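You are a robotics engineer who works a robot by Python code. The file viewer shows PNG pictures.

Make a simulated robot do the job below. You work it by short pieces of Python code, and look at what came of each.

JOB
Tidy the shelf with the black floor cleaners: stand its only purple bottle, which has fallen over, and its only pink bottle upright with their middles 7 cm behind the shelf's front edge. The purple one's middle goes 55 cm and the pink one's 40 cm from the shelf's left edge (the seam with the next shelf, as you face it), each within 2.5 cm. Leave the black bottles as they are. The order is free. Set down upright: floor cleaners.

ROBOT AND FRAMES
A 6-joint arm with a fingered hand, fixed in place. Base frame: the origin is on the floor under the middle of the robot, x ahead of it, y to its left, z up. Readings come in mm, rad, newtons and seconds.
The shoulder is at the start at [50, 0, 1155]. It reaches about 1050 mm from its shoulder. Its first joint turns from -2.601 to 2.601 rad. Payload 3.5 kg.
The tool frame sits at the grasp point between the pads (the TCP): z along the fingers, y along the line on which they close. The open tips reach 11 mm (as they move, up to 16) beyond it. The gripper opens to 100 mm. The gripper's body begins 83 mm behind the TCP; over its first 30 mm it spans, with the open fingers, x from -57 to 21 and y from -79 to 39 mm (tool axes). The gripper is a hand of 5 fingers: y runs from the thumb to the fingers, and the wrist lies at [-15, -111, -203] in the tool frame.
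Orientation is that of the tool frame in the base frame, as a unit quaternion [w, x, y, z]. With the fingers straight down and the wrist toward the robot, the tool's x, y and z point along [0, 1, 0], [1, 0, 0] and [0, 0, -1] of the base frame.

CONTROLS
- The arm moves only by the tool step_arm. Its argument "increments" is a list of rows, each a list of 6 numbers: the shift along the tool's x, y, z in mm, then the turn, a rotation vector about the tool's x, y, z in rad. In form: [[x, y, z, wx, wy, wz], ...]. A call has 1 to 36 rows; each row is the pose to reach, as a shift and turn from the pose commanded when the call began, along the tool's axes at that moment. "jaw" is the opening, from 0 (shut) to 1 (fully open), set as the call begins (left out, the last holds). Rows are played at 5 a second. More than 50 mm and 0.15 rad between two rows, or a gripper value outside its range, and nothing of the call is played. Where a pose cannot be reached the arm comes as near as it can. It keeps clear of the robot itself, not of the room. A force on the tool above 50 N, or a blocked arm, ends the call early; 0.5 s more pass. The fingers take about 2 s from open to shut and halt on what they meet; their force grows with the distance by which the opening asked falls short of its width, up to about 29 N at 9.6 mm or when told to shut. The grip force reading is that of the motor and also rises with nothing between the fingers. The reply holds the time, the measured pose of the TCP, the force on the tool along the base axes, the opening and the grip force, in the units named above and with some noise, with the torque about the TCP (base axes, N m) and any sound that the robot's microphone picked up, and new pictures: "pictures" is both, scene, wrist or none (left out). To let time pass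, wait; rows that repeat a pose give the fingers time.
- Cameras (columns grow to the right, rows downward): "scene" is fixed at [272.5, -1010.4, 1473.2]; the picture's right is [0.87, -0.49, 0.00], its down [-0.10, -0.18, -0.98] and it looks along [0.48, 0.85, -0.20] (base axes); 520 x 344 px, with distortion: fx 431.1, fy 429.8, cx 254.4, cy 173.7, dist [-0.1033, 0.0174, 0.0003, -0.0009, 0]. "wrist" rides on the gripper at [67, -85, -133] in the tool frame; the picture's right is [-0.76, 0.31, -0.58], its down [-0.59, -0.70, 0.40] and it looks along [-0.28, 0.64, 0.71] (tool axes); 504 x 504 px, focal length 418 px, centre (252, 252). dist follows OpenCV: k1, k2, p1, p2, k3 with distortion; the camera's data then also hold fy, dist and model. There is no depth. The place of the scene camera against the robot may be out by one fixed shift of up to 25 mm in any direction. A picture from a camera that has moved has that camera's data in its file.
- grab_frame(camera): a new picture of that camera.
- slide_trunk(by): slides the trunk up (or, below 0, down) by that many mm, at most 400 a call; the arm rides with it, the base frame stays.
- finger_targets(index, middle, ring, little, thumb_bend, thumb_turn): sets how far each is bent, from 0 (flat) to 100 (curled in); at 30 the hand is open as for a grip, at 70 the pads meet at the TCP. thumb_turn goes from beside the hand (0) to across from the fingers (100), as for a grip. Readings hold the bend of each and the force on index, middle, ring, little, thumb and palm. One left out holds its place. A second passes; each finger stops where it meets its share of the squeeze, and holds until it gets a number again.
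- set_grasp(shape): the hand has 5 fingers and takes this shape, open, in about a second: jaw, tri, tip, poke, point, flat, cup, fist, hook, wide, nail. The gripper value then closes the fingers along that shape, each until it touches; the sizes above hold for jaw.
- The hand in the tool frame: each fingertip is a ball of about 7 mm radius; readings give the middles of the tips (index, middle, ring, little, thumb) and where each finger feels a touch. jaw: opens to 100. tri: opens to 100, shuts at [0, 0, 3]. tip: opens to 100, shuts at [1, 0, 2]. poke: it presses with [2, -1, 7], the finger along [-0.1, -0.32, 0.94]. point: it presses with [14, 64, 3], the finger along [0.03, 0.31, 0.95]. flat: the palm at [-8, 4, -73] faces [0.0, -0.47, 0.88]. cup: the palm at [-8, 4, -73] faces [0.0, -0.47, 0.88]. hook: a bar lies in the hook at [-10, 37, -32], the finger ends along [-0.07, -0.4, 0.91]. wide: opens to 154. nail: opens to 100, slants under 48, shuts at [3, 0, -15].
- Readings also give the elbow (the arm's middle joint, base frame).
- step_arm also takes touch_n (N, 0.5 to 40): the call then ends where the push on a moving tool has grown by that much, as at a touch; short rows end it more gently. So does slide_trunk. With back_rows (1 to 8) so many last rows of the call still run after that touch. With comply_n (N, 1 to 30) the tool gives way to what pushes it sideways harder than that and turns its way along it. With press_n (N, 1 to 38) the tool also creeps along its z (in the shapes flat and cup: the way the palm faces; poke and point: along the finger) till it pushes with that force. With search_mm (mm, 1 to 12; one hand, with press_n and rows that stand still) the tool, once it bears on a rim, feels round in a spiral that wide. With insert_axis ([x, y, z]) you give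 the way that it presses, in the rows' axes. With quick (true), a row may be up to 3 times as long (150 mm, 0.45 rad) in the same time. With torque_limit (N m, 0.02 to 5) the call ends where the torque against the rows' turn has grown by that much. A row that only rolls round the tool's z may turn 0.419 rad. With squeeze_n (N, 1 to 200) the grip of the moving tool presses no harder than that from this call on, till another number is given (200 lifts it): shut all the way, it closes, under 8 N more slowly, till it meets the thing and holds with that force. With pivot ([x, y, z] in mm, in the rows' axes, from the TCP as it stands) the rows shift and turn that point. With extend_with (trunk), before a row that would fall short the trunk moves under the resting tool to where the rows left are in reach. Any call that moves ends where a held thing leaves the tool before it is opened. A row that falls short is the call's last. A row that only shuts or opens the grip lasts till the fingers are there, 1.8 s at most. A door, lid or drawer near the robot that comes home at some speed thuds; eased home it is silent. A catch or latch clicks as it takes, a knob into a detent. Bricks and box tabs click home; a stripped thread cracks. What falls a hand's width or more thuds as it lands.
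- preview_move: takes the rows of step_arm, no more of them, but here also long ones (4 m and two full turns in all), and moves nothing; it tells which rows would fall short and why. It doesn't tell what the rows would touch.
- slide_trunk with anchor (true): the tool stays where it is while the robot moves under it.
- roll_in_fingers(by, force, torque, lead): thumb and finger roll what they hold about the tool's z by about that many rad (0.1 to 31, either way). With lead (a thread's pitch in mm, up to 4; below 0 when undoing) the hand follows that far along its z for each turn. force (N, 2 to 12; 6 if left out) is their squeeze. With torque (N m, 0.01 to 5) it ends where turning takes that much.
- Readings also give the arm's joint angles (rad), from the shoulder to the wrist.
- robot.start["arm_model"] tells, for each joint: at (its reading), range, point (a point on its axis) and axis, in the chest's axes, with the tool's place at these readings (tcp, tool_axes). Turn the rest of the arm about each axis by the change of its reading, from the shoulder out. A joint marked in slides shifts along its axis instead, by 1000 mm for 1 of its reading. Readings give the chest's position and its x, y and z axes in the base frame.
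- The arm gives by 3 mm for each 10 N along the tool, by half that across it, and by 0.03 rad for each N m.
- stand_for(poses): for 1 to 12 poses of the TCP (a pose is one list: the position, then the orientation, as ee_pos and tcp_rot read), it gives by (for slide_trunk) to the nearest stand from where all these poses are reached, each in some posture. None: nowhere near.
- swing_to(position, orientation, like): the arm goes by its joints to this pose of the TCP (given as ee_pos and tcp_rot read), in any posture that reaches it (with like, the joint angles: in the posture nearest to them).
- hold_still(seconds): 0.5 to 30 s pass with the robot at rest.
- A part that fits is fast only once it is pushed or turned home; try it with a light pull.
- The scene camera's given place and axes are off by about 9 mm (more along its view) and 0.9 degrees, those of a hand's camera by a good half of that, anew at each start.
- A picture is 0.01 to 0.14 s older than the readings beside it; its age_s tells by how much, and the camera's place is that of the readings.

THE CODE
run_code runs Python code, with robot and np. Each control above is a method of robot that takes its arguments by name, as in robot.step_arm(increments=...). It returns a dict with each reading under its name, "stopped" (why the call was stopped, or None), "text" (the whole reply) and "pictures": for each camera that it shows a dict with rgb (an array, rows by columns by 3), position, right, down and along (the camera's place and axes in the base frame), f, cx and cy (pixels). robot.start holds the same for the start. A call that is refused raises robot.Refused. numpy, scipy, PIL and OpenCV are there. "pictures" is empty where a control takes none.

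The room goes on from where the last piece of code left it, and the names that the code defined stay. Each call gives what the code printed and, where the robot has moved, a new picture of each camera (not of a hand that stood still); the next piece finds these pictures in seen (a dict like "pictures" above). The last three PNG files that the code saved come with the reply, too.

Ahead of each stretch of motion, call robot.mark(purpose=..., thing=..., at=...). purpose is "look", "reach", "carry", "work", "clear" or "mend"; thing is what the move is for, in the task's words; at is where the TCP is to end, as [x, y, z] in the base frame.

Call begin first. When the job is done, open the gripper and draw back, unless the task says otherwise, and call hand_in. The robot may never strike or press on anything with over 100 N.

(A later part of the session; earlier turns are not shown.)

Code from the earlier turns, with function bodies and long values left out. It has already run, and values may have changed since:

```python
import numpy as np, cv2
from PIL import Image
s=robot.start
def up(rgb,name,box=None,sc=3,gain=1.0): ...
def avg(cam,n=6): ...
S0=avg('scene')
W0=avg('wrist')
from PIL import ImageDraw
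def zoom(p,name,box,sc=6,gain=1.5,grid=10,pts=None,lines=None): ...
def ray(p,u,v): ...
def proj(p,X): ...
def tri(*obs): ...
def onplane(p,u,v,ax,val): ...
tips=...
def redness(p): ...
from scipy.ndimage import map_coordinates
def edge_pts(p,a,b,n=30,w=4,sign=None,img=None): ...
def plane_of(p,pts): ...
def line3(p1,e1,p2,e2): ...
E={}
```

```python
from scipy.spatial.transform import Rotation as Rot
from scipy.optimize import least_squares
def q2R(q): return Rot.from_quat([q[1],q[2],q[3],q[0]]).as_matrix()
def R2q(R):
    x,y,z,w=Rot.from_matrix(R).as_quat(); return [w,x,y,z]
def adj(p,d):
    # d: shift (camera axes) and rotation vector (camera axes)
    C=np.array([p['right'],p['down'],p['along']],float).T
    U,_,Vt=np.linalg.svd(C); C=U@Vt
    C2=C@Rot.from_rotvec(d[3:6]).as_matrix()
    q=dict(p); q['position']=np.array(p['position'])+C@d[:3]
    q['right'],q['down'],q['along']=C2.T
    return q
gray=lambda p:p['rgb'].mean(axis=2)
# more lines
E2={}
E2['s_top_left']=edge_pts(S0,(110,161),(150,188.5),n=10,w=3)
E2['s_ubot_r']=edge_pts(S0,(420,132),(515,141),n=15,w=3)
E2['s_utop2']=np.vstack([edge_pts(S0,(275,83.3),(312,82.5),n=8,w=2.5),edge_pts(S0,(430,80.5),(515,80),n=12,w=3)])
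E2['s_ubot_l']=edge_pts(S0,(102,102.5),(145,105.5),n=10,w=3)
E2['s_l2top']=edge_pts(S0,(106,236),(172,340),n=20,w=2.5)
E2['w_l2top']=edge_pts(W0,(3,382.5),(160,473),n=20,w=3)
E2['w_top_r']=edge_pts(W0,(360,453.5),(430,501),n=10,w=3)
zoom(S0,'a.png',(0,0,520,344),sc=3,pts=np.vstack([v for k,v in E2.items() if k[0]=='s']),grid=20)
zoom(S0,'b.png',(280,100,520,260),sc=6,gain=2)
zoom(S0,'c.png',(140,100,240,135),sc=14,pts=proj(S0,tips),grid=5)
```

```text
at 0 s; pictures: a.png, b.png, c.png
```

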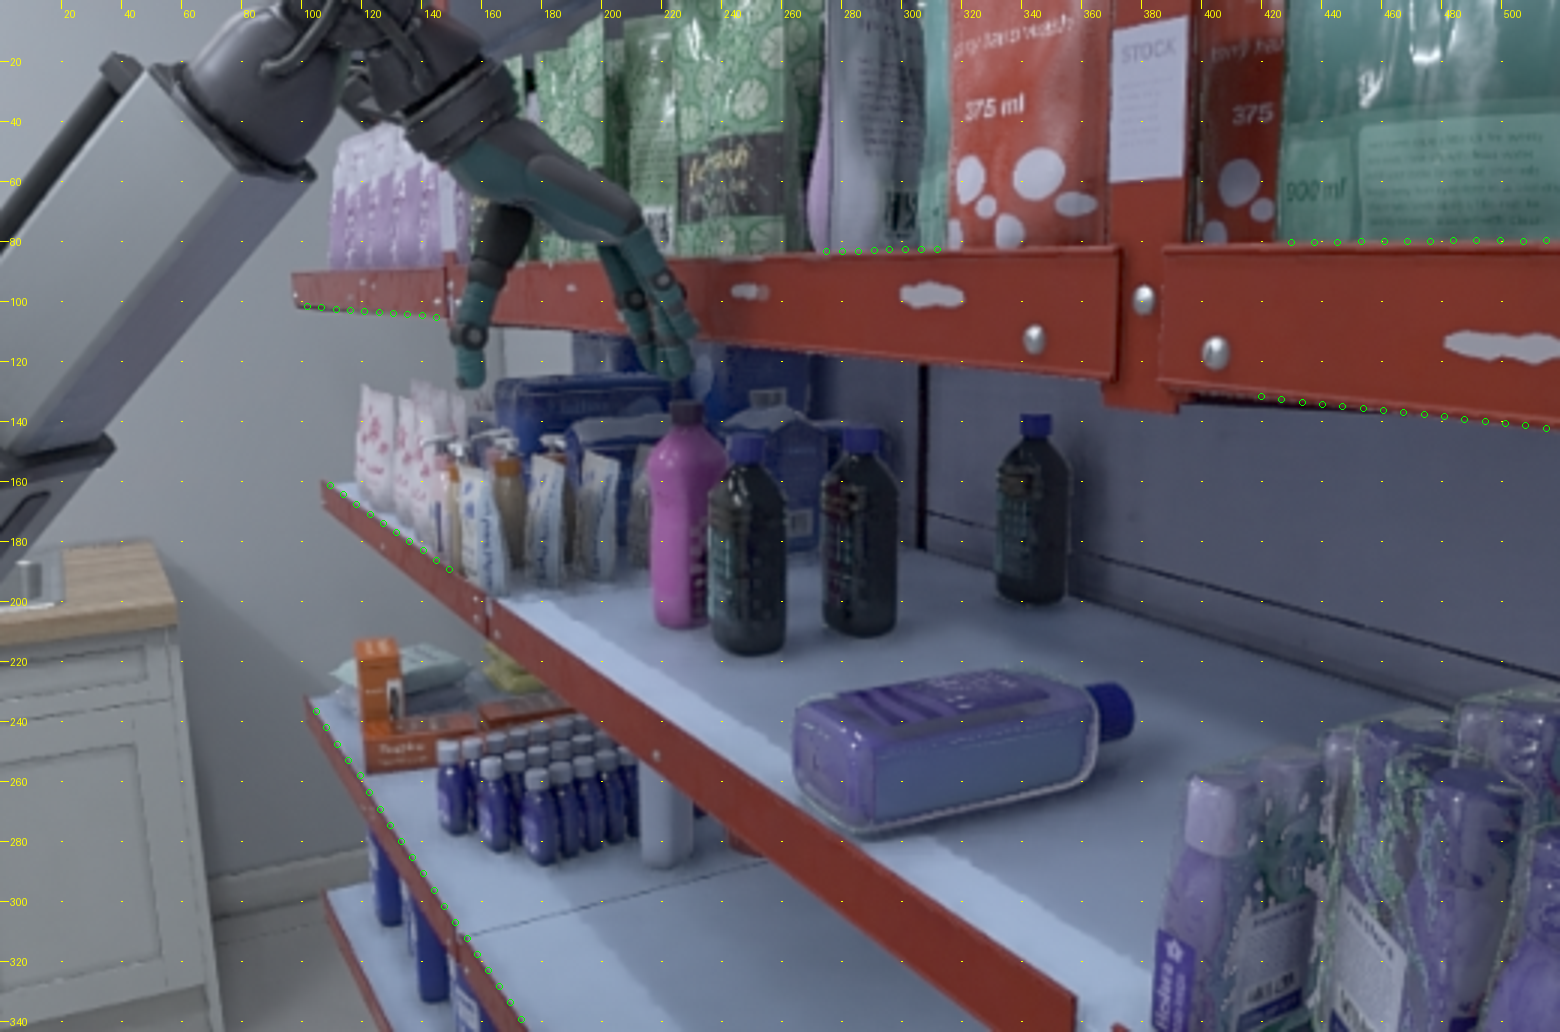

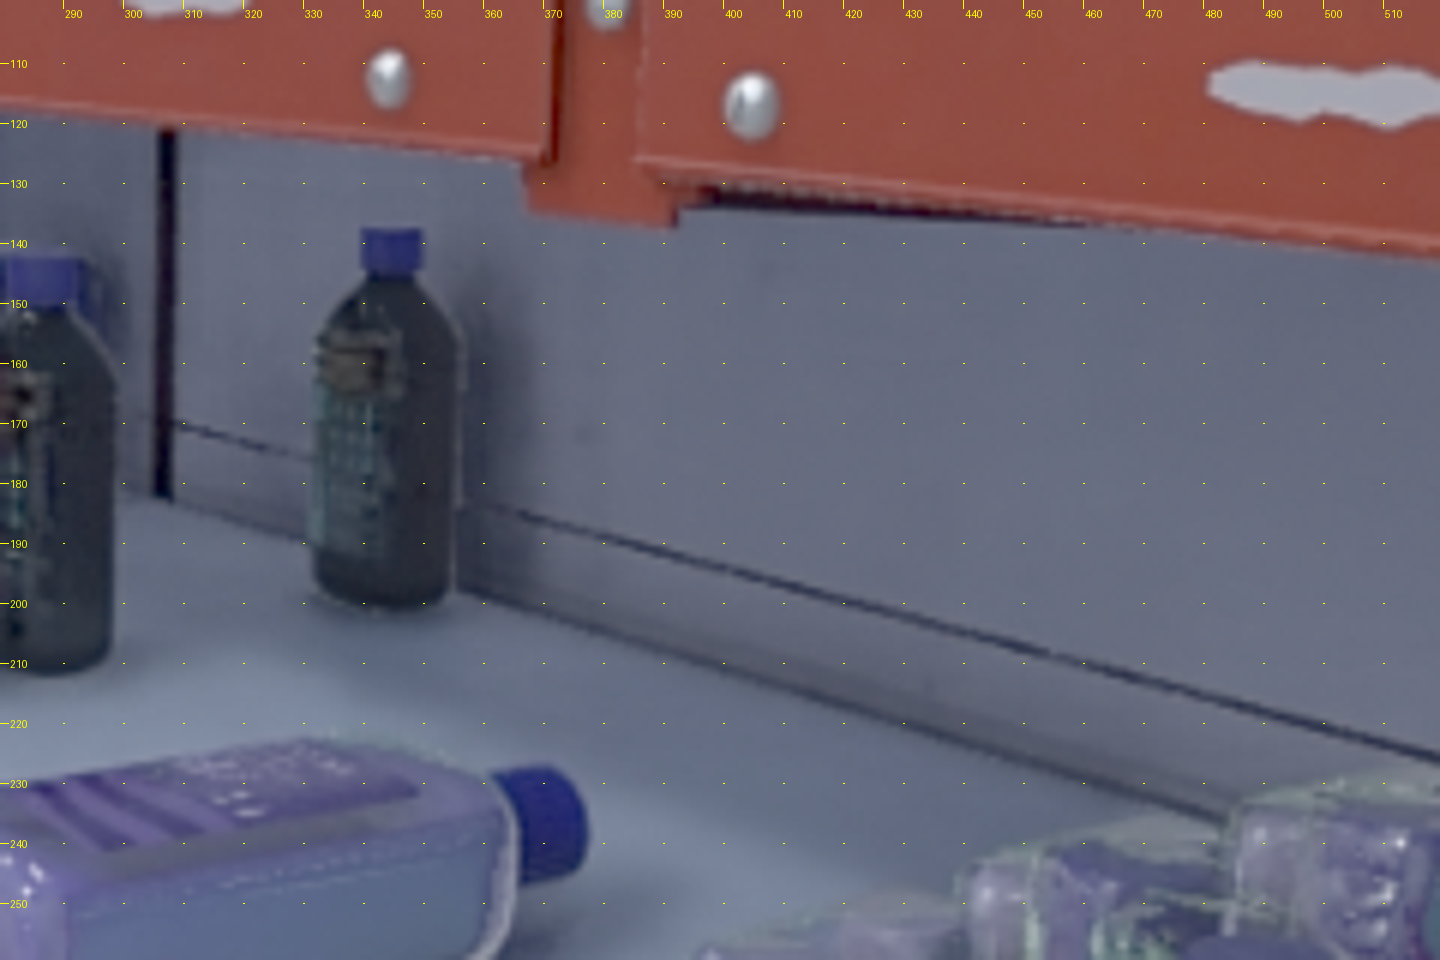

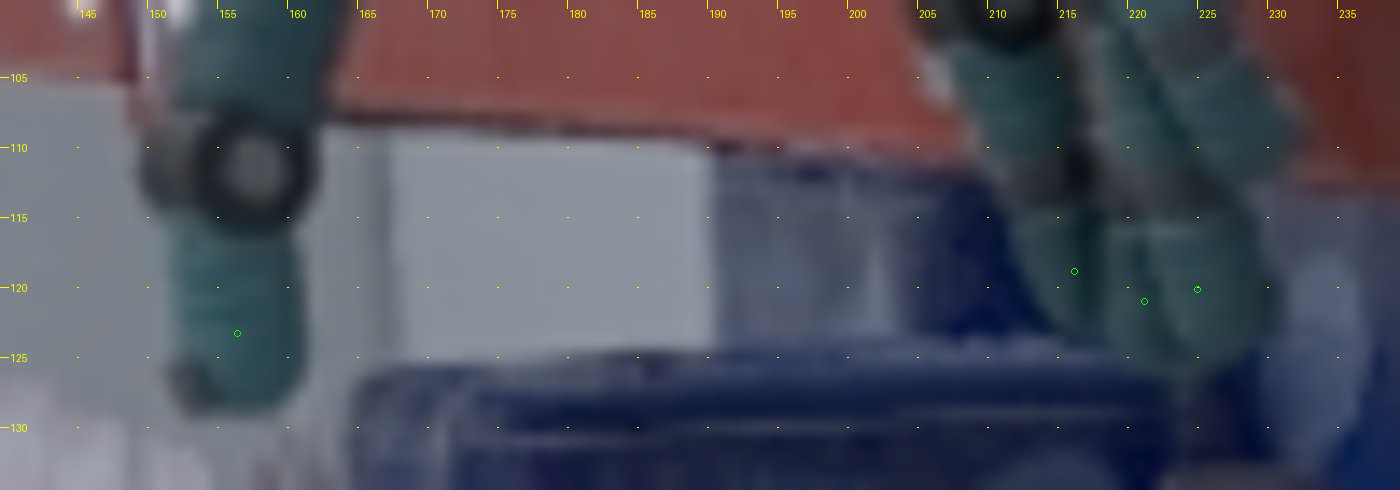

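```python
def dark_pts(p,a,b,n=20,w=3):
    R=gray(p); a=np.array(a,float);b=np.array(b,float);t=(b-a)/np.linalg.norm(b-a);nn=np.array([-t[1],t[0]])
    ss=np.arange(-w,w+.01,.25);out=[]
    for f in np.linspace(0,1,n):
        c=a+(b-a)*f;P=c+ss[:,None]*nn
        v=np.mean([map_coordinates(R,[(P+k*t)[:,1],(P+k*t)[:,0]],order=1,mode='nearest') for k in (-1,0,1)],axis=0)
        g=v.max()-v; g=np.maximum(g-0.6*g.max(),0); out.append(c+nn*(g@ss/g.sum()))
    return np.array(out)
E2['s_back']=np.vstack([dark_pts(S0,(368,186),(515,225)),dark_pts(S0,(311,170.8),(324,174.5),n=4)])
E2['s_backbase']=dark_pts(S0,(360,198.5),(478,235))
E2['s_vert']=dark_pts(S0,(307,123),(306.5,180),w=4)
E2['s_l2seam']=dark_pts(S0,(160,310),(252,287.5))
# bundle adjustment
views={'S':('s',S0),'W0':('w',W0)}
ylines={ # name: init (x,z), obs
 'top':([665,1125],[('S',np.vstack([E['top'][0],E2['s_top_left']]),.3),('W0',np.vstack([E['top'][1],E2['w_top_r']]),.4)]),
 'bot':([665,1075],[('S',E['bot'][0],.4),('W0',E['bot'][1],.4)]),
 'ubot':([635,1420],[('S',np.vstack([E['ubot'][0],E2['s_ubot_l']]),.4),('W0',E['ubot'][1],.6)]),
 'utop':([635,1470],[('S',E2['s_utop2'],.5),('W0',E['utop'][1],1.)]),
 'back':([1200,1170],[('S',E2['s_back'],.3)]),
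 'l2':([620,800],[('S',E2['s_l2top'],1.0),('W0',E2['w_l2top'],1.0)]),
}
points={
 'rivet':([658,-158,1097],[('S',218.2,251.2,.5),('W0',9.8,243.3,.7)]),
 'one':([766,-380,1192],[('S',317,232.2,1.),('W0',256,260,1.5)]),
 'l':([766,-391,1191],[('S',321,234.8,.7),('W0',263,265.5,1)]),
 'stripe':([708,-394,1189],[('S',297,241.3,1.),('W0',248,306.5,1.)]),
 'railend':([663,-638,1132],[('S',370.5,340.5,1.),('W0',355,450,1.)]),
}
known=[('S',tips[0],(156.3,124),1.),('S',tips[1],(216.3,119.3),1.2),('S',tips[3],(225.3,121),1.2),
       ('W0',tips[1],(276,228.5),3),('W0',tips[2],(297,248.5),3),('W0',tips[3],(324,263.5),3)]
extra=[]
def unpack(x):
    cs=x[:6];cw=x[6:12];yaw=x[12];i=13
    L={};P={}
    for k in ylines: L[k]=x[i:i+2];i+=2
    for k in points: P[k]=x[i:i+3];i+=3
    V={k:adj(p,cs if t=='s' else cw) for k,(t,p) in views.items()}
    for k in views:
        if views[k][0]=='w' and k!='W0':
            V[k]=adj(V[k],x[i:i+6]); i+=6
    return V,yaw,L,P
_rc={}
def camrays(vn,pts):
    key=(vn,id(pts))
    if key not in _rc:
        p=views[vn][1]; C=np.array([p['right'],p['down'],p['along']]).T
        _rc[key]=(pts,np.linalg.solve(C,np.array([ray(p,*q)[1] for q in pts]).T).T)
    return _rc[key][1]
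def lineres(V,vn,pts,o,t,s):
    v=V[vn];n=np.cross(o-v['position'],t);n/=np.linalg.norm(n)
    D=camrays(vn,pts)@np.array([v['right'],v['down'],v['along']])
    return (D@n)*v['f']/s*min(1,np.sqrt(4/len(pts)))
def res(x):
    V,yaw,L,P=unpack(x)
    r=[x[:3]/np.array([10,10,14]),x[3:6]/0.011,x[6:9]/3.5,x[9:12]/0.006,[yaw/YAWS]]
    t=np.array([np.sin(yaw),np.cos(yaw),0])
    for k,(i0,obs) in ylines.items():
        o=np.array([L[k][0],0,L[k][1]])
        r.append((L[k]-i0)/300)
        for vn,pts,s in obs: r.append(lineres(V,vn,pts,o,t,s))
    for k,(i0,obs) in points.items():
        r.append((P[k]-i0)/1000)
        for vn,u,v,s in obs: r.append((proj(V[vn],P[k])[0]-[u,v])/s)
    for vn,X,uv,s in known: r.append((proj(V[vn],X)[0]-uv)/s)
    r.append([(L['top'][0]-L['bot'][0])/1.5,(L['utop'][0]-L['ubot'][0])/1.5,(P['rivet'][0]-(L['bot'][0]+P['rivet'][1]*np.tan(yaw)))/2])
    # vertical seam, seam line along x on the lower shelf
    o=np.array(onplane(V['S'],*E2['s_vert'].mean(0),0,1200.)); o0,d0=ray(V['S'],*E2['s_vert'].mean(0)); 
    r.append(lineres(V,'S',E2['s_vert'],o0+d0*1500,np.array([0,0,1.]),.3))
    o0,d0=ray(V['S'],*E2['s_l2seam'].mean(0))
    r.append(lineres(V,'S',E2['s_l2seam'],o0+d0*1500,np.array([np.cos(yaw),-np.sin(yaw),0]),.3))
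    nw=sum(1 for k in views if views[k][0]=='w' and k!='W0')
    if nw: r.append((x[-6*nw:].reshape(-1,6)/np.array([1,1,1,.002,.002,.002])).ravel())
    for f in extra: r.append(f(V,yaw,L,P))
    return np.concatenate([np.ravel(a) for a in r])
def solve(verbose=True):
    global V,yaw,L,P,xs
    nw=sum(1 for k in views if views[k][0]=='w' and k!='W0')
    x0=np.r_[np.zeros(13),np.concatenate([v[0] for v in ylines.values()]),np.concatenate([v[0] for v in points.values()]),np.zeros(6*nw)].astype(float)
    sol=least_squares(res,x0,x_scale='jac'); xs=sol.x
    V,yaw,L,P=unpack(xs)
    sd=np.sqrt(np.diag(np.linalg.pinv(sol.jac.T@sol.jac)))
    if verbose:
        print('cost',round(sol.cost,1),'scene',xs[:3].round(1),np.degrees(xs[3:6]).round(2),'wrist',xs[6:9].round(1),np.degrees(xs[9:12]).round(2),'yaw',np.degrees(yaw).round(2),'+-',np.degrees(sd[12]).round(2))
        i=13
        for k in L: print(k,L[k].round(1),sd[i:i+2].round(1)); i+=2
        for k in P: print(k,P[k].round(1),sd[i:i+3].round(1)); i+=3
for YAWS in (0.05,0.0005):
    solve()
    print('seam L', onplane(V['S'],162,205,0,L['top'][0]+280*np.tan(yaw)), onplane(V['S'],149,97,0,L['ubot'][0]+280*np.tan(yaw)), 'seam R',onplane(V['S'],379,105,0,L['ubot'][0]-620*np.tan(yaw)))
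```

```text
cost 26.6 scene [-3.   5.1  6.5] [0.47 0.14 0.82] wrist [ 2.1  2.2 -4.1] [-0.26 -0.32 -0.07] yaw 0.05 +- 0.29
top [ 656.  1136.4] [2.9 3.9]
bot [ 654.2 1086.7] [3.  4.6]
ubot [ 625.4 1422.7] [2.9 1.3]
utop [ 625.5 1473.5] [3.4 1.2]
back [1199.9 1169.5] [285.6  91.7]
l2 [600.1 773.6] [ 5.  14.4]
rivet [ 652.3 -159.9 1103.6] [2.3 2.5 4. ]
one [ 759.9 -380.7 1194.1] [3.3 2.4 3.5]
l [ 760.8 -392.3 1192.5] [3.1 2.2 3.3]
stripe [ 702.  -395.2 1190.9] [2.6 2.1 3.4]
railend [ 655.7 -636.7 1135.2] [2.7 4.3 4.1]
seam L [ 656.3  265.  1112.3] [ 625.7  233.2 1447. ] seam R [ 624.9 -660.2 1447.5]
cost 26.6 scene [-2.4  5.   6.6] [0.47 0.09 0.81] wrist [ 2.1  2.2 -4.1] [-0.24 -0.33 -0.11] yaw 0.0 +- 0.03
top [ 655.7 1136.5] [2.3 3.9]
bot [ 653.8 1086.8] [2.4 4.5]
ubot [ 625.1 1422.7] [2.3 1.3]
utop [ 625.2 1473.5] [2.9 1.2]
back [1199.8 1169.5] [285.6  91.7]
l2 [599.7 774. ] [ 4.4 14.2]
rivet [ 652.2 -160.  1103.6] [2.1 2.5 4. ]
one [ 759.9 -380.6 1194.2] [3.3 2.3 3.5]
l [ 760.8 -392.2 1192.5] [3.  2.1 3.3]
stripe [ 702.  -395.2 1190.9] [2.6 2.1 3.4]
railend [ 655.9 -636.7 1135.3] [2.5 4.3 4. ]
seam L [ 655.7  264.8 1112.4] [ 625.1  232.9 1447. ] seam R [ 625.1 -660.2 1447.6]
at 0 s; pictures: none, as the robot has not moved
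```

```python
S,W=V['S'],V['W0']
# purple bottle: silhouette points, fitted with a rounded box
sil_s=[(264,237),(263.3,245),(263.5,255),(265,262),(270,268),(276,273.5),(283,277.3),(290,277.2),(300,275.3),(320,270.8),(340,266.2),(355,262.8),(270,232),(277,230.3),(290,228.5),(310,225),(328,222)]
sil_w=[(161.5,296),(163,289),(170,277),(180,263),(200,235),(220,207),(165,307),(172,314),(190,327),(205,337),(216,341.5),(225,340.5),(237,334),(245,325),(252,310),(260,293),(270,271),(280,249)]
def sdf(Pl,h,r,r2):
    # rounded-rectangle section (y,z) with radius r, bottom edge radius r2
    q=np.abs(Pl[...,1:])-(h[1:]-r)
    d2=np.linalg.norm(np.maximum(q,0),axis=-1)+np.minimum(q.max(-1),0)-r
    a=np.stack([d2+r2,-Pl[...,0]+r2],-1)
    return np.linalg.norm(np.maximum(a,0),axis=-1)+np.minimum(a.max(-1),0)-r2
def silres(x):
    bx,by,bz,ya,w,t,r,r2=x
    R=Rot.from_euler('z',ya).as_matrix(); out=[]
    for p,pts in((S,sil_s),(W,sil_w)):
        for u,v in pts:
            o,d=ray(p,u,v); s0=(np.array([750,-370,1160])-o)@d
            Q=o+np.arange(s0-200,s0+200,1.)[:,None]*d
            Pl=(Q-[bx,by,bz])@R
            Pl=Pl[Pl[:,0]<215]
            out.append(sdf(Pl,np.array([0,w/2,t/2]),r,r2).min())
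    return np.r_[out,(bz+t/2-1193)/2,(r-18)/10,(r2-8)/5]
sol=least_squares(silres,[675,-370,1160,0,90,65,18,8]); print(sol.x.round(3),sol.fun.round(1))
print('cap',tri((S,369,237),(W,269,197)))
for z in (1120,1125,1130,1136):
    print(z,'back seam',onplane(S,306.5,182.5,2,z),'backbase',onplane(S,*E2['s_backbase'][0],2,z),onplane(S,*E2['s_backbase'][-1],2,z))
    print('  pink',onplane(S,228,205,2,z),'b1',onplane(S,248.5,213.5,2,z),'b2',onplane(S,286,207.5,2,z),'b3',onplane(S,343,197,2,z))
print('label corner',tri((S,349,232),(W,283,238)))
zoom(W0,'a.png',(0,0,130,110),sc=8,gain=2.2)
zoom(S0,'b.png',(330,300,420,344),sc=12,gain=1.5)
zoom(S0,'c.png',(205,125,305,225),sc=12,gain=1.8)
```

```text
[ 6.740850e+02 -3.585330e+02  1.157194e+03 -6.600000e-02  9.418100e+01
  7.390100e+01  2.373300e+01  1.184100e+01] [ 0.8  0.6  0.4  0.1 -0.5  0.8 -1.  -0.6  0.1  0.5  0.8  1.2  0.1  1.
  0.  -0.  -0.5 -1.1 -0.6  0.7  0.4 -0.1 -0.7 -0.2  0.5 -0.3 -1.3 -0.
  0.9 -0.1  0.3  0.2  0.  -0.6 -1.3  0.6  0.6  0.8]
cap (array([ 903.7, -375.7, 1156. ]), [1.0, 1.0])
1120 back seam [1203.4  255.6 1120. ] backbase [1216.7  -16.1 1120. ] [1206.4 -437.3 1120. ]
  pink [ 819.3  130.4 1120. ] b1 [ 828.6   18.8 1120. ] b2 [ 951.6   13.9 1120. ] b3 [1173.6   17.9 1120. ]
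1125 back seam [1190.   237.4 1125. ] backbase [1203.1  -30.3 1125. ] [1192.9 -445.5 1125. ]
  pink [ 811.4  114.1 1125. ] b1 [ 820.6    4.  1125. ] b2 [ 9.418e+02 -8.000e-01  1.125e+03] b3 [1160.6    3.1 1125. ]
1130 back seam [1176.6  219.3 1130. ] backbase [1189.5  -44.6 1130. ] [1179.5 -453.6 1130. ]
  pink [ 803.5   97.7 1130. ] b1 [ 812.6  -10.7 1130. ] b2 [ 932.   -15.4 1130. ] b3 [1147.6  -11.6 1130. ]
1136 back seam [1160.5  197.5 1136. ] backbase [1173.2  -61.7 1136. ] [1163.4 -463.4 1136. ]
  pink [ 794.1   78.1 1136. ] b1 [ 802.9  -28.4 1136. ] b2 [ 920.3  -33.  1136. ] b3 [1132.1  -29.3 1136. ]
label corner (array([ 820.2, -404.4, 1190.8]), [0.5, 0.5])
at 0 s; pictures: a.png, b.png, c.png
```

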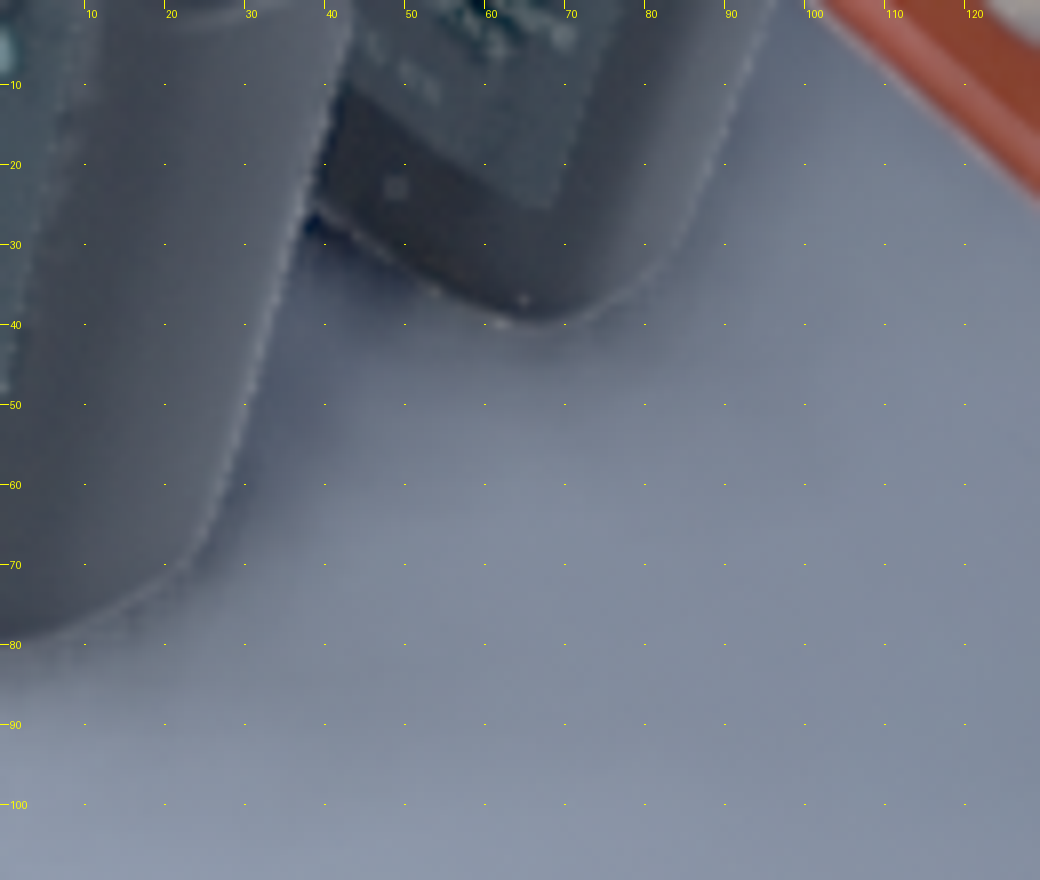

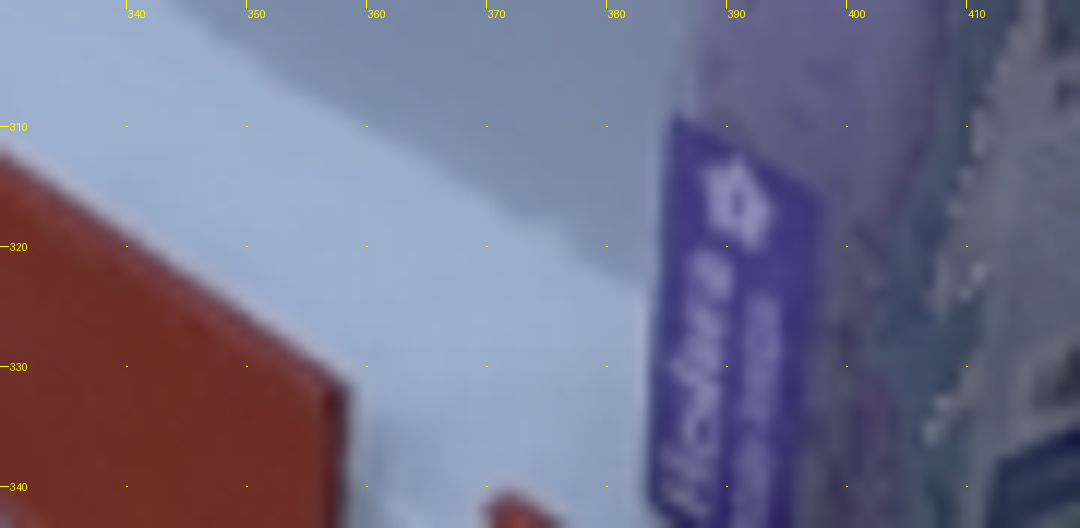

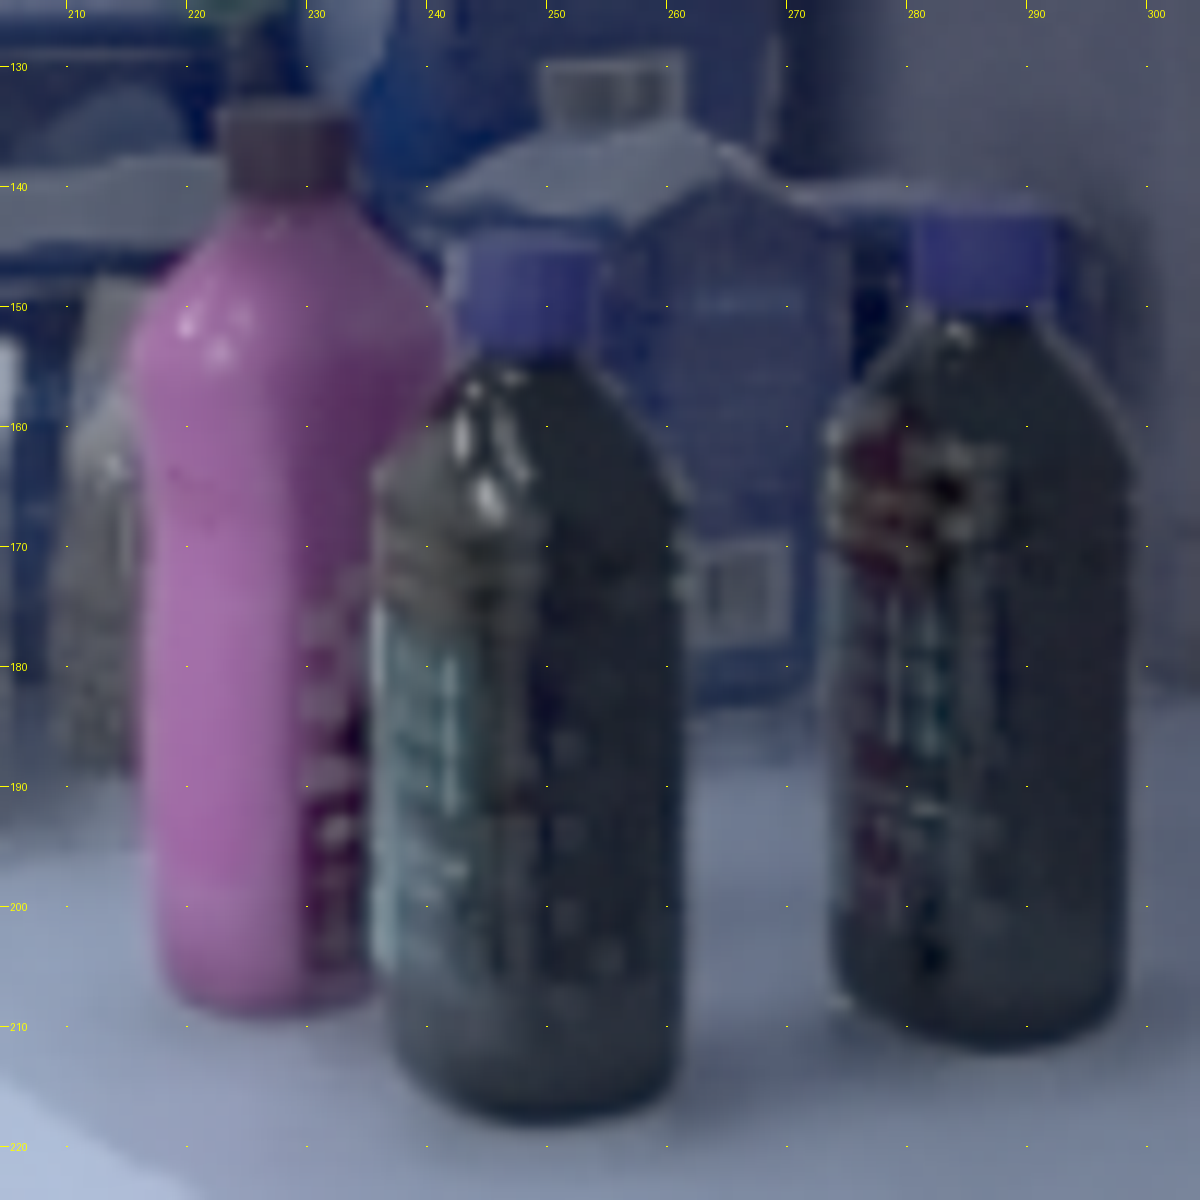

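```python
zoom(S0,'a.png',(140,180,190,225),sc=24,gain=1.3,grid=5)
zoom(S0,'b.png',(90,70,170,120),sc=16,gain=1.3,grid=5)
zoom(S0,'c.png',(95,150,200,344),sc=7,gain=1.3,grid=10)
for n,uv in dict(farend=(107,163),farriv=(127.5,182),r1=(158,199),r2=(158,205.5),dark=(162,207),r3=(165,211),mid=(218.2,251.2),endR=(357,335)).items():
    print(n,onplane(S,*uv,0,653.),onplane(S,*uv,0,655.))
print('W next rivet',onplane(W,362.5,471,0,653.),'W mid',onplane(W,9.8,243.3,0,653.),'W rail end',onplane(W,355,450,0,655.),onplane(W,340,442,0,655.),onplane(W,329,453,0,653.))
for n,uv in dict(far=(97,95),a=(145.5,100),dark=(148,97),post=(150,94.5),b=(152,100),c=(344,112.5),end=(372,100),postR=(381,99.5),start=(386,110),d=(405,117)).items():
    print('upper',n,onplane(S,*uv,0,624.))
print('upper mid W',onplane(W,132,-2,0,624.))
```

```text
farend [ 653.  1130.9 1121. ] [ 655.  1142.2 1119.2]
farriv [ 653.   711.3 1103.7] [ 655.   720.3 1101.8]
r1 [ 653.   295.3 1125.4] [ 655.   302.1 1123.6]
r2 [ 653.   299.8 1102.9] [ 655.   306.6 1101. ]
dark [ 653.   257.2 1108.1] [ 655.   263.8 1106.2]
r3 [ 653.   228.5 1102.3] [ 655.   235.  1100.4]
mid [ 653.  -156.9 1102.5] [ 655.  -152.4 1100.6]
endR [ 653.  -612.7 1131.4] [ 655.  -610.6 1129.7]
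W next rivet [ 653.  -688.9 1102.7] W mid [ 653.  -159.7 1101.7] W rail end [ 655.  -634.1 1138.8] [ 655.  -611.1 1134.3] [ 653.  -633.1 1093. ]
upper far [ 624.  1095.6 1450.3]
upper a [ 624.   267.7 1438. ]
upper dark [ 624.   239.3 1447. ]
upper post [ 624.   217.4 1454.3]
upper b [ 624.   200.2 1438.9]
upper c [ 624.  -604.  1436.8]
upper end [ 624.  -650.4 1452.8]
upper postR [ 624.  -664.  1453.7]
upper start [ 624.  -671.8 1442.6]
upper d [ 624.  -698.5 1436.6]
upper mid W [ 624.  -180.7 1434.8]
at 0 s; pictures: a.png, b.png, c.png
```

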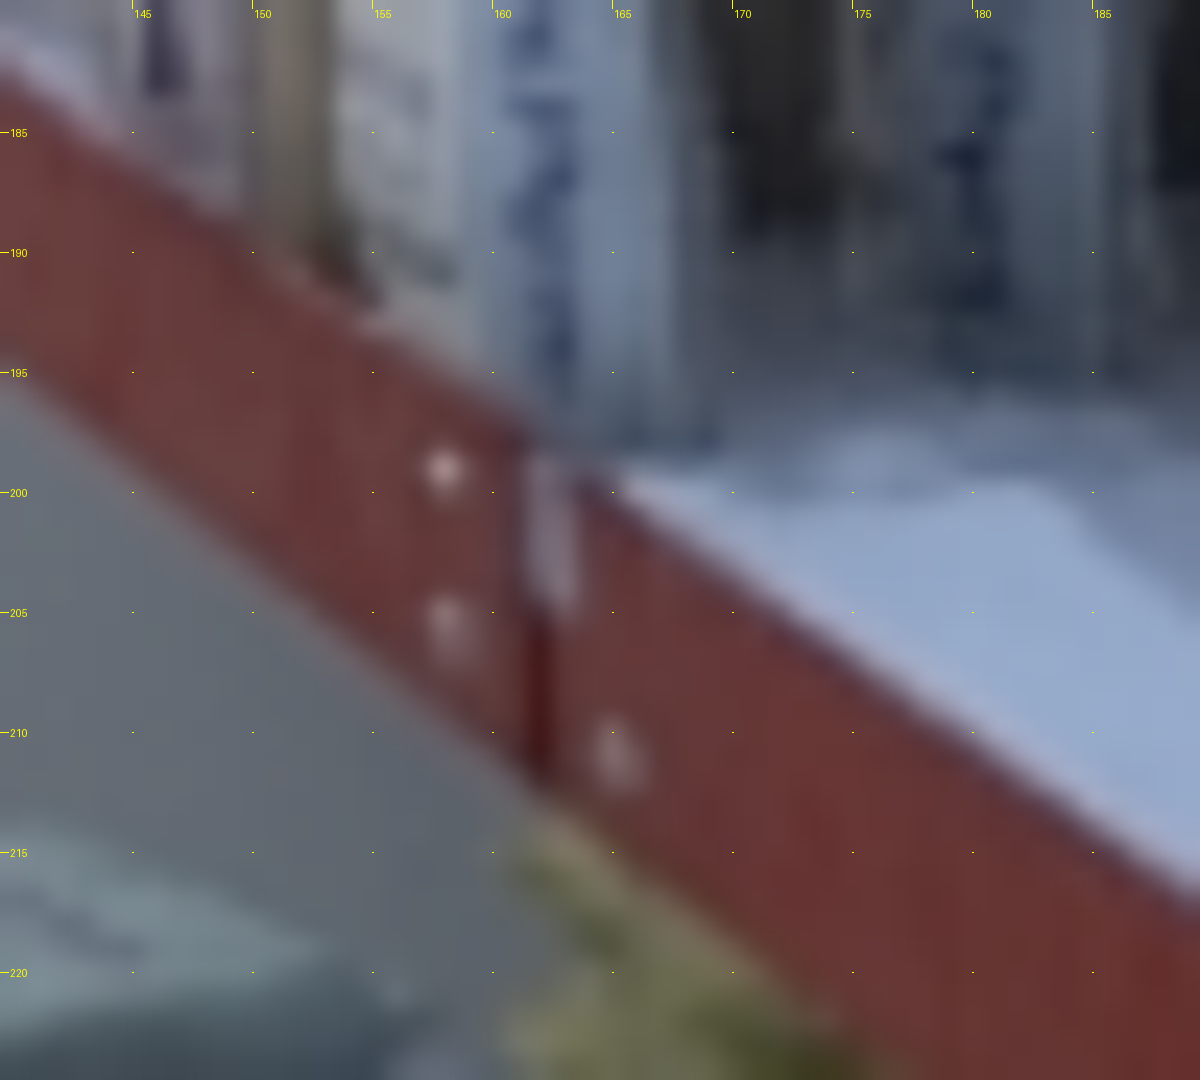

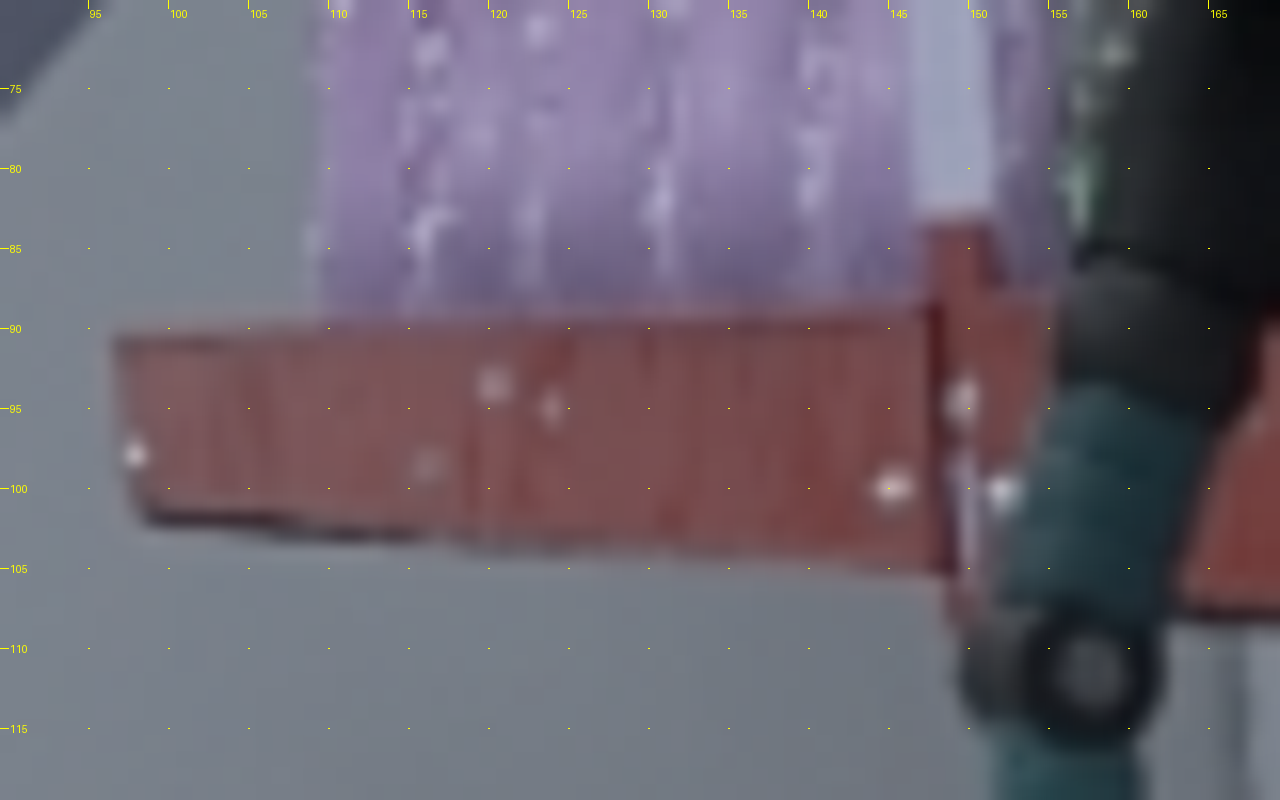

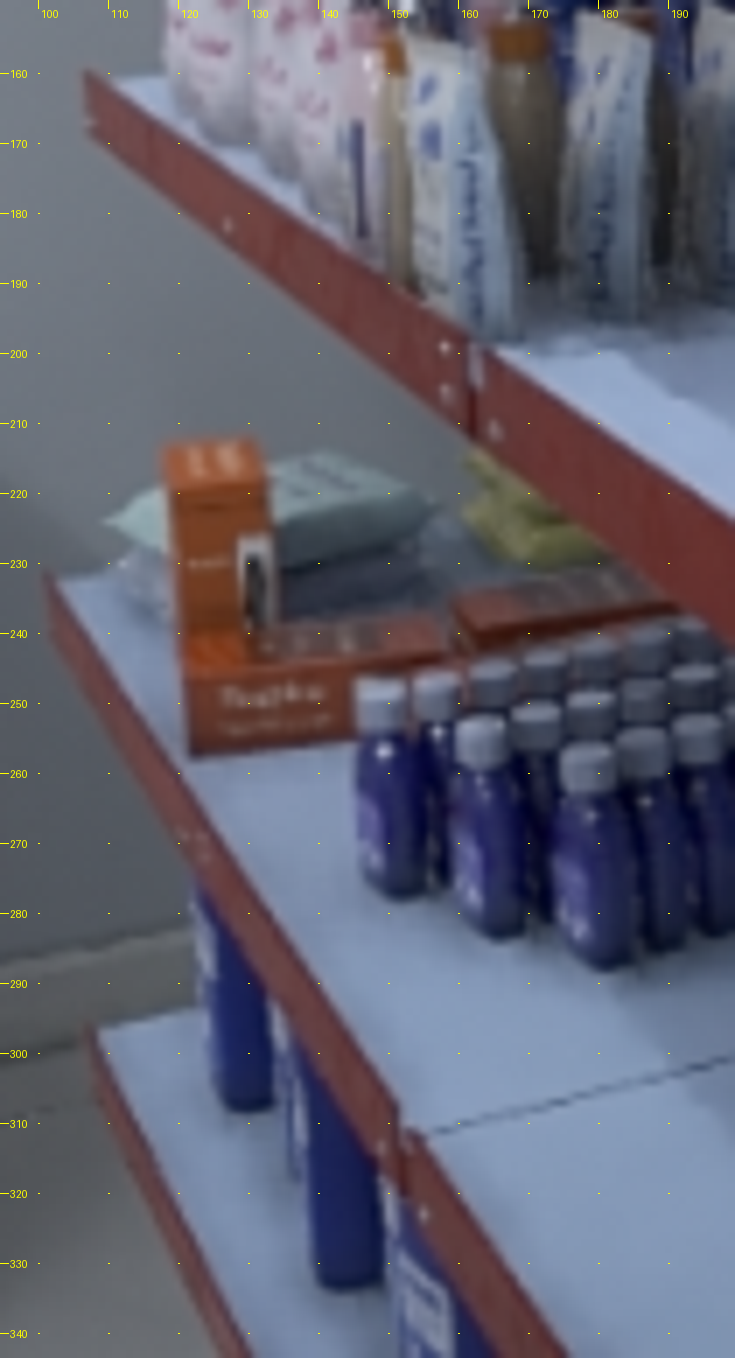

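```python
from scipy.spatial.transform import Slerp
from scipy.interpolate import CubicSpline, PchipInterpolator
def Rg(pitch,yawd=0.):
    # pitch: degrees of the fingers below the horizontal; index on top / toward the back, fingers on the right
    t=np.radians(pitch); z=np.array([np.cos(t),0,-np.sin(t)]); y=np.array([0,-1.,0]); x=np.cross(y,z)
    return Rot.from_euler('z',yawd,degrees=True).as_matrix()@np.c_[x,y,z]
WR=np.array([-15,-111,-203.]); CAM=np.array([67,-85,-133.])
def rows_of(poses,cmd):
    p0,R0=cmd
    return [list(map(float,np.r_[R0.T@(p-p0),Rot.from_matrix(R0.T@R).as_rotvec()])) for p,R in poses]
def retime(f,vmm=35,vrad=0.11,ease=True,nmax=36,nmin=3):
    ss=np.linspace(0,1,300); Q=[f(s) for s in ss]
    d=np.array([max(np.linalg.norm(Q[i+1][0]-Q[i][0])/vmm,Rot.from_matrix(Q[i][1].T@Q[i+1][1]).magnitude()/vrad) for i in range(299)])
    c=np.r_[0,np.cumsum(d)]; a=0.25 if ease else 0.
    n=int(min(nmax,max(nmin,np.ceil(c[-1]/(1-a)))))
    t=np.linspace(0,1,2001); v=np.minimum(1,np.minimum(t,1-t)/a+.1) if ease else np.ones_like(t)
    u=np.cumsum(v); u=(u-u[0])/(u[-1]-u[0])
    return [f(np.interp(np.interp(k/n,t,u)*c[-1],c,ss)) for k in range(1,n+1)]
def boxd(Q,lo,hi):
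    q=np.maximum(np.array(lo)-Q,Q-np.array(hi)); return np.linalg.norm(np.maximum(q,0),axis=-1)+np.minimum(q.max(-1),0)
def hand_spheres(half=58):
    Hs=[(WR,50,'wrist'),(CAM,30,'cam'),((WR+[-17,-20,-98])/2,40,'cuff')]
    for x in (-45,-18,9):
        Hs+= [(np.array([x,15,-85.]),14,'knuckle'),(np.array([x,-20,-110.]),16,'palm'),(np.array([x,-45,-125.]),16,'palm')]
    for x,z in ((6,0),(-11,4),(-28,0),(-43,-21)):
        for f in (0,.25,.5,.75):
            Hs.append((np.array([x,half,z])*(1-f)+f*np.array([x,25,-80.]),9,'finger'))
    for f in (0,.25,.5,.75,1): Hs.append((np.array([0,-half,3])*(1-f)+f*np.array([0,-50,-90.]),9+8*f,'thumb'))
    return Hs
OBS={'upper':([623,-2000,1421],[1300,2000,1900]),'lip':([652,-2000,1085],[658,2000,1137]),'shelf':([655,-2000,1085],[1300,2000,1120])}
def clearance(poses,sh_z,half=58,obs=None):
    out={}
    for i,(p,R) in enumerate(poses):
        Hs=[(p+R@c,r,n) for c,r,n in hand_spheres(half)]
        w=p+R@WR; sh=np.array([50,0,sh_z]); u=(sh-w)/np.linalg.norm(sh-w)
        Hs+=[(w+u*k,45 if k<130 else 70,'forearm') for k in (50,100,150,200,300)]
        for on,(lo,hi) in (obs or OBS).items():
            for c,r,n in Hs:
                d=boxd(c,lo,hi)-r
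                if on not in out or d<out[on][0]: out[on]=(round(float(d),1),n,i)
    D=[np.linalg.norm(p+R@WR-[50,0,sh_z]) for p,R in poses]
    el=[np.degrees(np.arcsin((p+R@WR)[2]-sh_z)/1) if False else np.degrees(np.arcsin(((p+R@WR)[2]-sh_z)/d)) for (p,R),d in zip(poses,D)]
    out['reach']=(round(min(D)),round(max(D)),round(max(el)))
    return out
def bez(*Ps):
    Ps=np.array(Ps,float)
    def f(s):
        Q=Ps
        while len(Q)>1: Q=Q[:-1]*(1-s)+Q[1:]*s
        return Q[0]
    return f
def slerp(R0,R1):
    rv=Rot.from_matrix(R0.T@R1).as_rotvec()
    return lambda s:R0@Rot.from_rotvec(rv*s).as_matrix()
BY=-3.8  # purple bottle's yaw
p_s=np.array([540.3,-299.6,1262.4]); R_s=q2R(s['tcp_rot'])
p_pre=np.array([630,-355.5,1205.]); R_pre=Rg(50,BY)
fp=bez(p_s,[545,-335,1225],p_pre); fr=slerp(R_s,R_pre)
path1=retime(lambda s:(fp(s),fr(s)),vrad=0.13)
print(len(path1),clearance(path1,1005))
ax=np.array([np.cos(np.radians(BY)),np.sin(np.radians(BY)),0])
p_g=np.array([674.1,-358.5,1158])+110*ax
def f2(s):
    th=50+25*s; p=p_pre+(p_g-p_pre)*s
    p[2]=p_pre[2]+(p_g[2]-p_pre[2])*(1-(1-s)**1.5)
    return p,Rg(th,BY)
path2=retime(f2); print(p_g,len(path2),clearance(path2,1005,half=75))
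print(robot.stand_for(poses=[list(p)+R2q(R) for p,R in [(p_pre,R_pre),(p_g,Rg(75,BY)),(np.array([725,-295,1230.]),Rg(-15)),(np.array([820,130,1230.]),Rg(15)),(np.array([725,-145,1230.]),Rg(15)),(np.array([630,-145,1260.]),Rg(15))]]))
```

```text
18 {'upper': (44.2, 'cam', 17), 'lip': (57.0, 'finger', 17), 'shelf': (73.5, 'finger', 17), 'reach': (593, 672, 43)}
[ 783.85816151 -365.79012904 1158.        ] 7 {'upper': (20.8, 'wrist', 6), 'lip': (20.2, 'finger', 2), 'shelf': (21.8, 'finger', 6), 'reach': (622, 798, 34)}
{'stopped': None, 'text': 'by: None', 'by': None, 'pictures': {}}
at 0 s; pictures: scene, wrist
```

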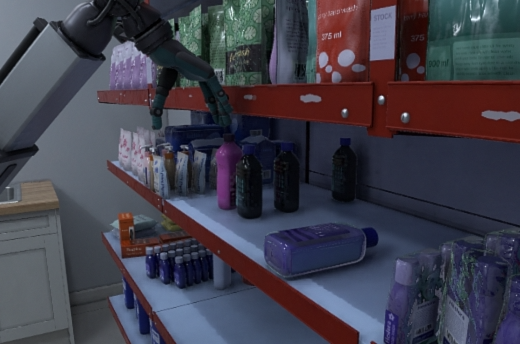

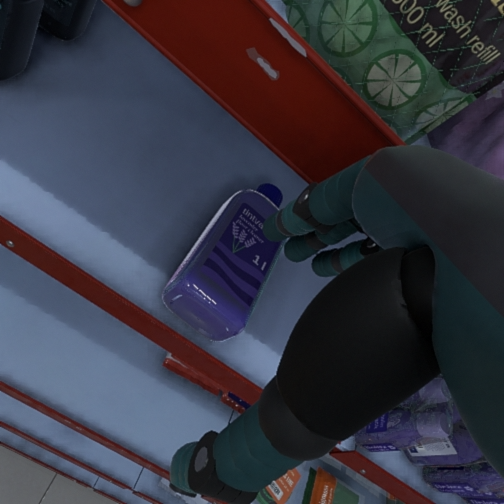

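```python
AM=s['arm_model']; print(type(s))
def fk(q,cz):
    T=np.eye(4)
    for i in range(7):
        d=q[i]-AM['at'][i]; a=np.array(AM['axis'][i],float); M=np.eye(4)
        if np.linalg.norm(a)<.1: continue
        a/=np.linalg.norm(a)
        if AM['slides'][i]: M[:3,3]=a*d*1000
        else:
            R=Rot.from_rotvec(a*d).as_matrix(); c=np.array(AM['point'][i]); M[:3,:3]=R; M[:3,3]=c-R@c
        T=T@M
    return T[:3,:3]@AM['tcp']+T[:3,3]+[-1.2,0,cz], T[:3,:3]@np.array(AM['tool_axes']).T
idx=[0,1,3,4,5,6]
def ik(p,R,q0,cz):
    def r(x):
        q=np.zeros(7);q[idx]=x; pp,RR=fk(q,cz)
        return np.r_[(pp-p)/100,Rot.from_matrix(R.T@RR).as_rotvec()]
    so=least_squares(r,np.array(q0)[idx]); q=np.zeros(7);q[idx]=so.x; return q
def track(poses,q0,cz,every=1):
    q=np.array(q0)
    for i,(p,R) in enumerate(poses):
        q=ik(p,R,q,cz)
        bad=[j for j in idx if not AM['range'][j][0]<=q[j]<=AM['range'][j][1]]
        if i%every==0 or bad or i==len(poses)-1: print(i,p.round(0),q[idx].round(2),bad)
    return q
q=track(path1,s['joint angles'],1005,3); q=track(path2,q,1005,2)
def f3(s_): 
    return p_g+(np.array([725,-295,1235.])-p_g)*s_, Rg(75-90*s_,BY*(1-s_))
q=track(retime(f3),q,1005,3)
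tp=[(p_pre,R_pre),(p_g,Rg(75,BY)),(np.array([725,-295,1230.]),Rg(-15)),(np.array([820,130,1230.]),Rg(15)),(np.array([725,-145,1230.]),Rg(15)),(np.array([630,-145,1260.]),Rg(15))]
for p,R in tp: print(p,robot.stand_for(poses=[list(map(float,p))+list(map(float,R2q(R)))])['text'])
print(robot.stand_for(poses=[list(map(float,p))+list(map(float,R2q(R))) for p,R in tp[:5]])['text'])
```

```text
<class 'dict'>
0 [ 540. -301. 1261.] [ 0.7   2.32  0.19  0.4  -1.77 -0.48] []
3 [ 544. -310. 1251.] [ 0.71  2.31  0.17  0.37 -1.66 -0.28] []
6 [ 554. -323. 1238.] [ 0.7   2.29  0.14  0.27 -1.51  0.05] []
9 [ 572. -335. 1225.] [ 0.66  2.26  0.12  0.11 -1.39  0.42] []
12 [ 596. -346. 1215.] [ 0.58  2.23  0.11 -0.11 -1.32  0.85] []
15 [ 623. -354. 1207.] [ 0.5   2.18  0.13 -0.31 -1.32  1.23] []
17 [ 630. -356. 1205.] [ 0.49  2.17  0.13 -0.36 -1.33  1.32] []
0 [ 640. -356. 1200.] [ 0.47  2.16  0.14 -0.37 -1.34  1.32] []
2 [ 691. -360. 1180.] [ 0.42  2.1   0.2  -0.44 -1.41  1.3 ] []
4 [ 747. -363. 1164.] [ 0.38  2.05  0.27 -0.51 -1.5   1.27] []
6 [ 784. -366. 1158.] [ 0.36  2.02  0.32 -0.54 -1.57  1.24] []
0 [ 783. -365. 1159.] [ 0.36  2.02  0.31 -0.54 -1.56  1.25] []
3 [ 776. -357. 1168.] [ 0.36  2.04  0.27 -0.49 -1.43  1.34] []
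6 [ 765. -344. 1182.] [ 0.38  2.05  0.21 -0.43 -1.19  1.48] []
9 [ 754. -330. 1197.] [ 0.39  2.03  0.15 -0.42 -0.94  1.64] []
12 [ 743. -317. 1211.] [ 0.39  1.99  0.1  -0.48 -0.66  1.87] []
15 [ 732. -304. 1225.] [ 0.38  1.93  0.07 -0.77 -0.41  2.32] []
18 [ 726. -296. 1234.] [ 0.37  1.88  0.06 -1.22 -0.31  2.87] []
19 [ 725. -295. 1235.] [ 0.36  1.88  0.06 -1.29 -0.3   2.94] []
[ 630.  -355.5 1205. ] by: 0.0
[ 783.85816151 -365.79012904 1158.        ] by: 0.0
[ 725. -295. 1230.] by: 0.0
[ 820.  130. 1230.] by: 0.0
[ 725. -145. 1230.] by: 0.0
[ 630. -145. 1260.] by: -200.0
by: 0.0
at 0 s; pictures: scene, wrist
```

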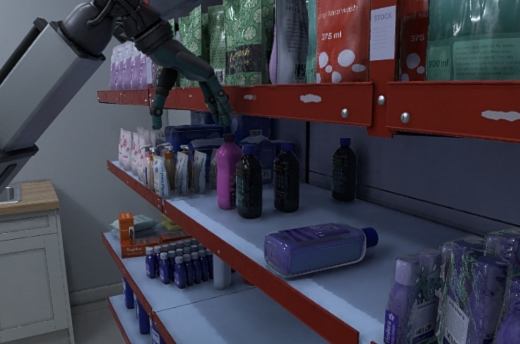

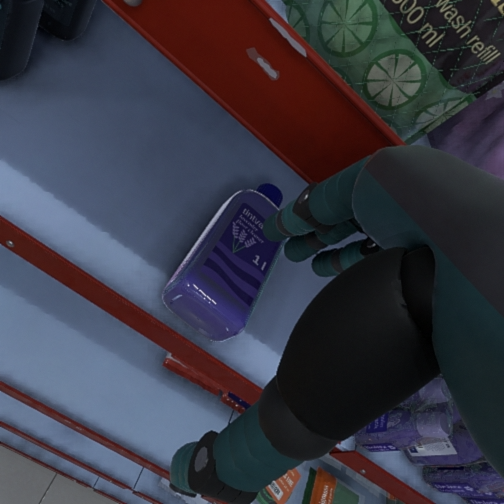

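```python
def brief(r):
    print({k:r[k] for k in ('stopped','clock','ee_pos','tcp_rot','contact_force','torque','finger_gap','finger_force','finger forces','joint angles','chest position') if k in r})
def pose(r): return np.array(r['ee_pos'],float),q2R(r['tcp_rot'])
def go(poses,**kw):
    global cmd,last
    r=robot.step_arm(increments=rows_of(poses,cmd),**kw); last=r
    cmd=poses[-1] if not r['stopped'] else pose(r)
    brief(r); return r
robot.mark(purpose='reach',thing='purple bottle',at=[774,-365,1158])
r=robot.slide_trunk(by=-150); brief(r); r1=r
W1=avg('wrist',3); S1=avg('scene',3)
cmd=pose(r)
fp=bez(cmd[0],[545,-335,1225],p_pre); fr=slerp(cmd[1],R_pre)
path1=retime(lambda s:(fp(s),fr(s)),vrad=0.13)
pv=robot.preview_move(increments=rows_of(path1,cmd)); print(pv['text'])
```

```text
{'stopped': None, 'clock': 2.3, 'ee_pos': [540.4, -299.4, 1263.3], 'tcp_rot': [0.001, 0.707, 0.707, 0.0], 'contact_force': [-0.5, 0.1, -0.3], 'torque': [-0.01, 0.01, 0.01], 'finger_gap': 100.0, 'finger_force': 0.1, 'finger forces': [0.0, 0.0, 0.0, 0.1, 0.1, 0.0], 'joint angles': [0.689, 2.32, 0.0, 0.194, 0.403, -1.775, -0.496], 'chest position': [-0.6, -0.4, 1006.5]}
every row is in reach
fingertips at the last pose, as now bent (base frame): [[632.0, -411.0, 1208.0], [621.0, -412.0, 1194.0], [606.0, -411.0, 1186.0], [581.0, -405.0, 1192.0], [637.0, -298.0, 1202.0]]
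at 2 s; pictures: scene, wrist
```

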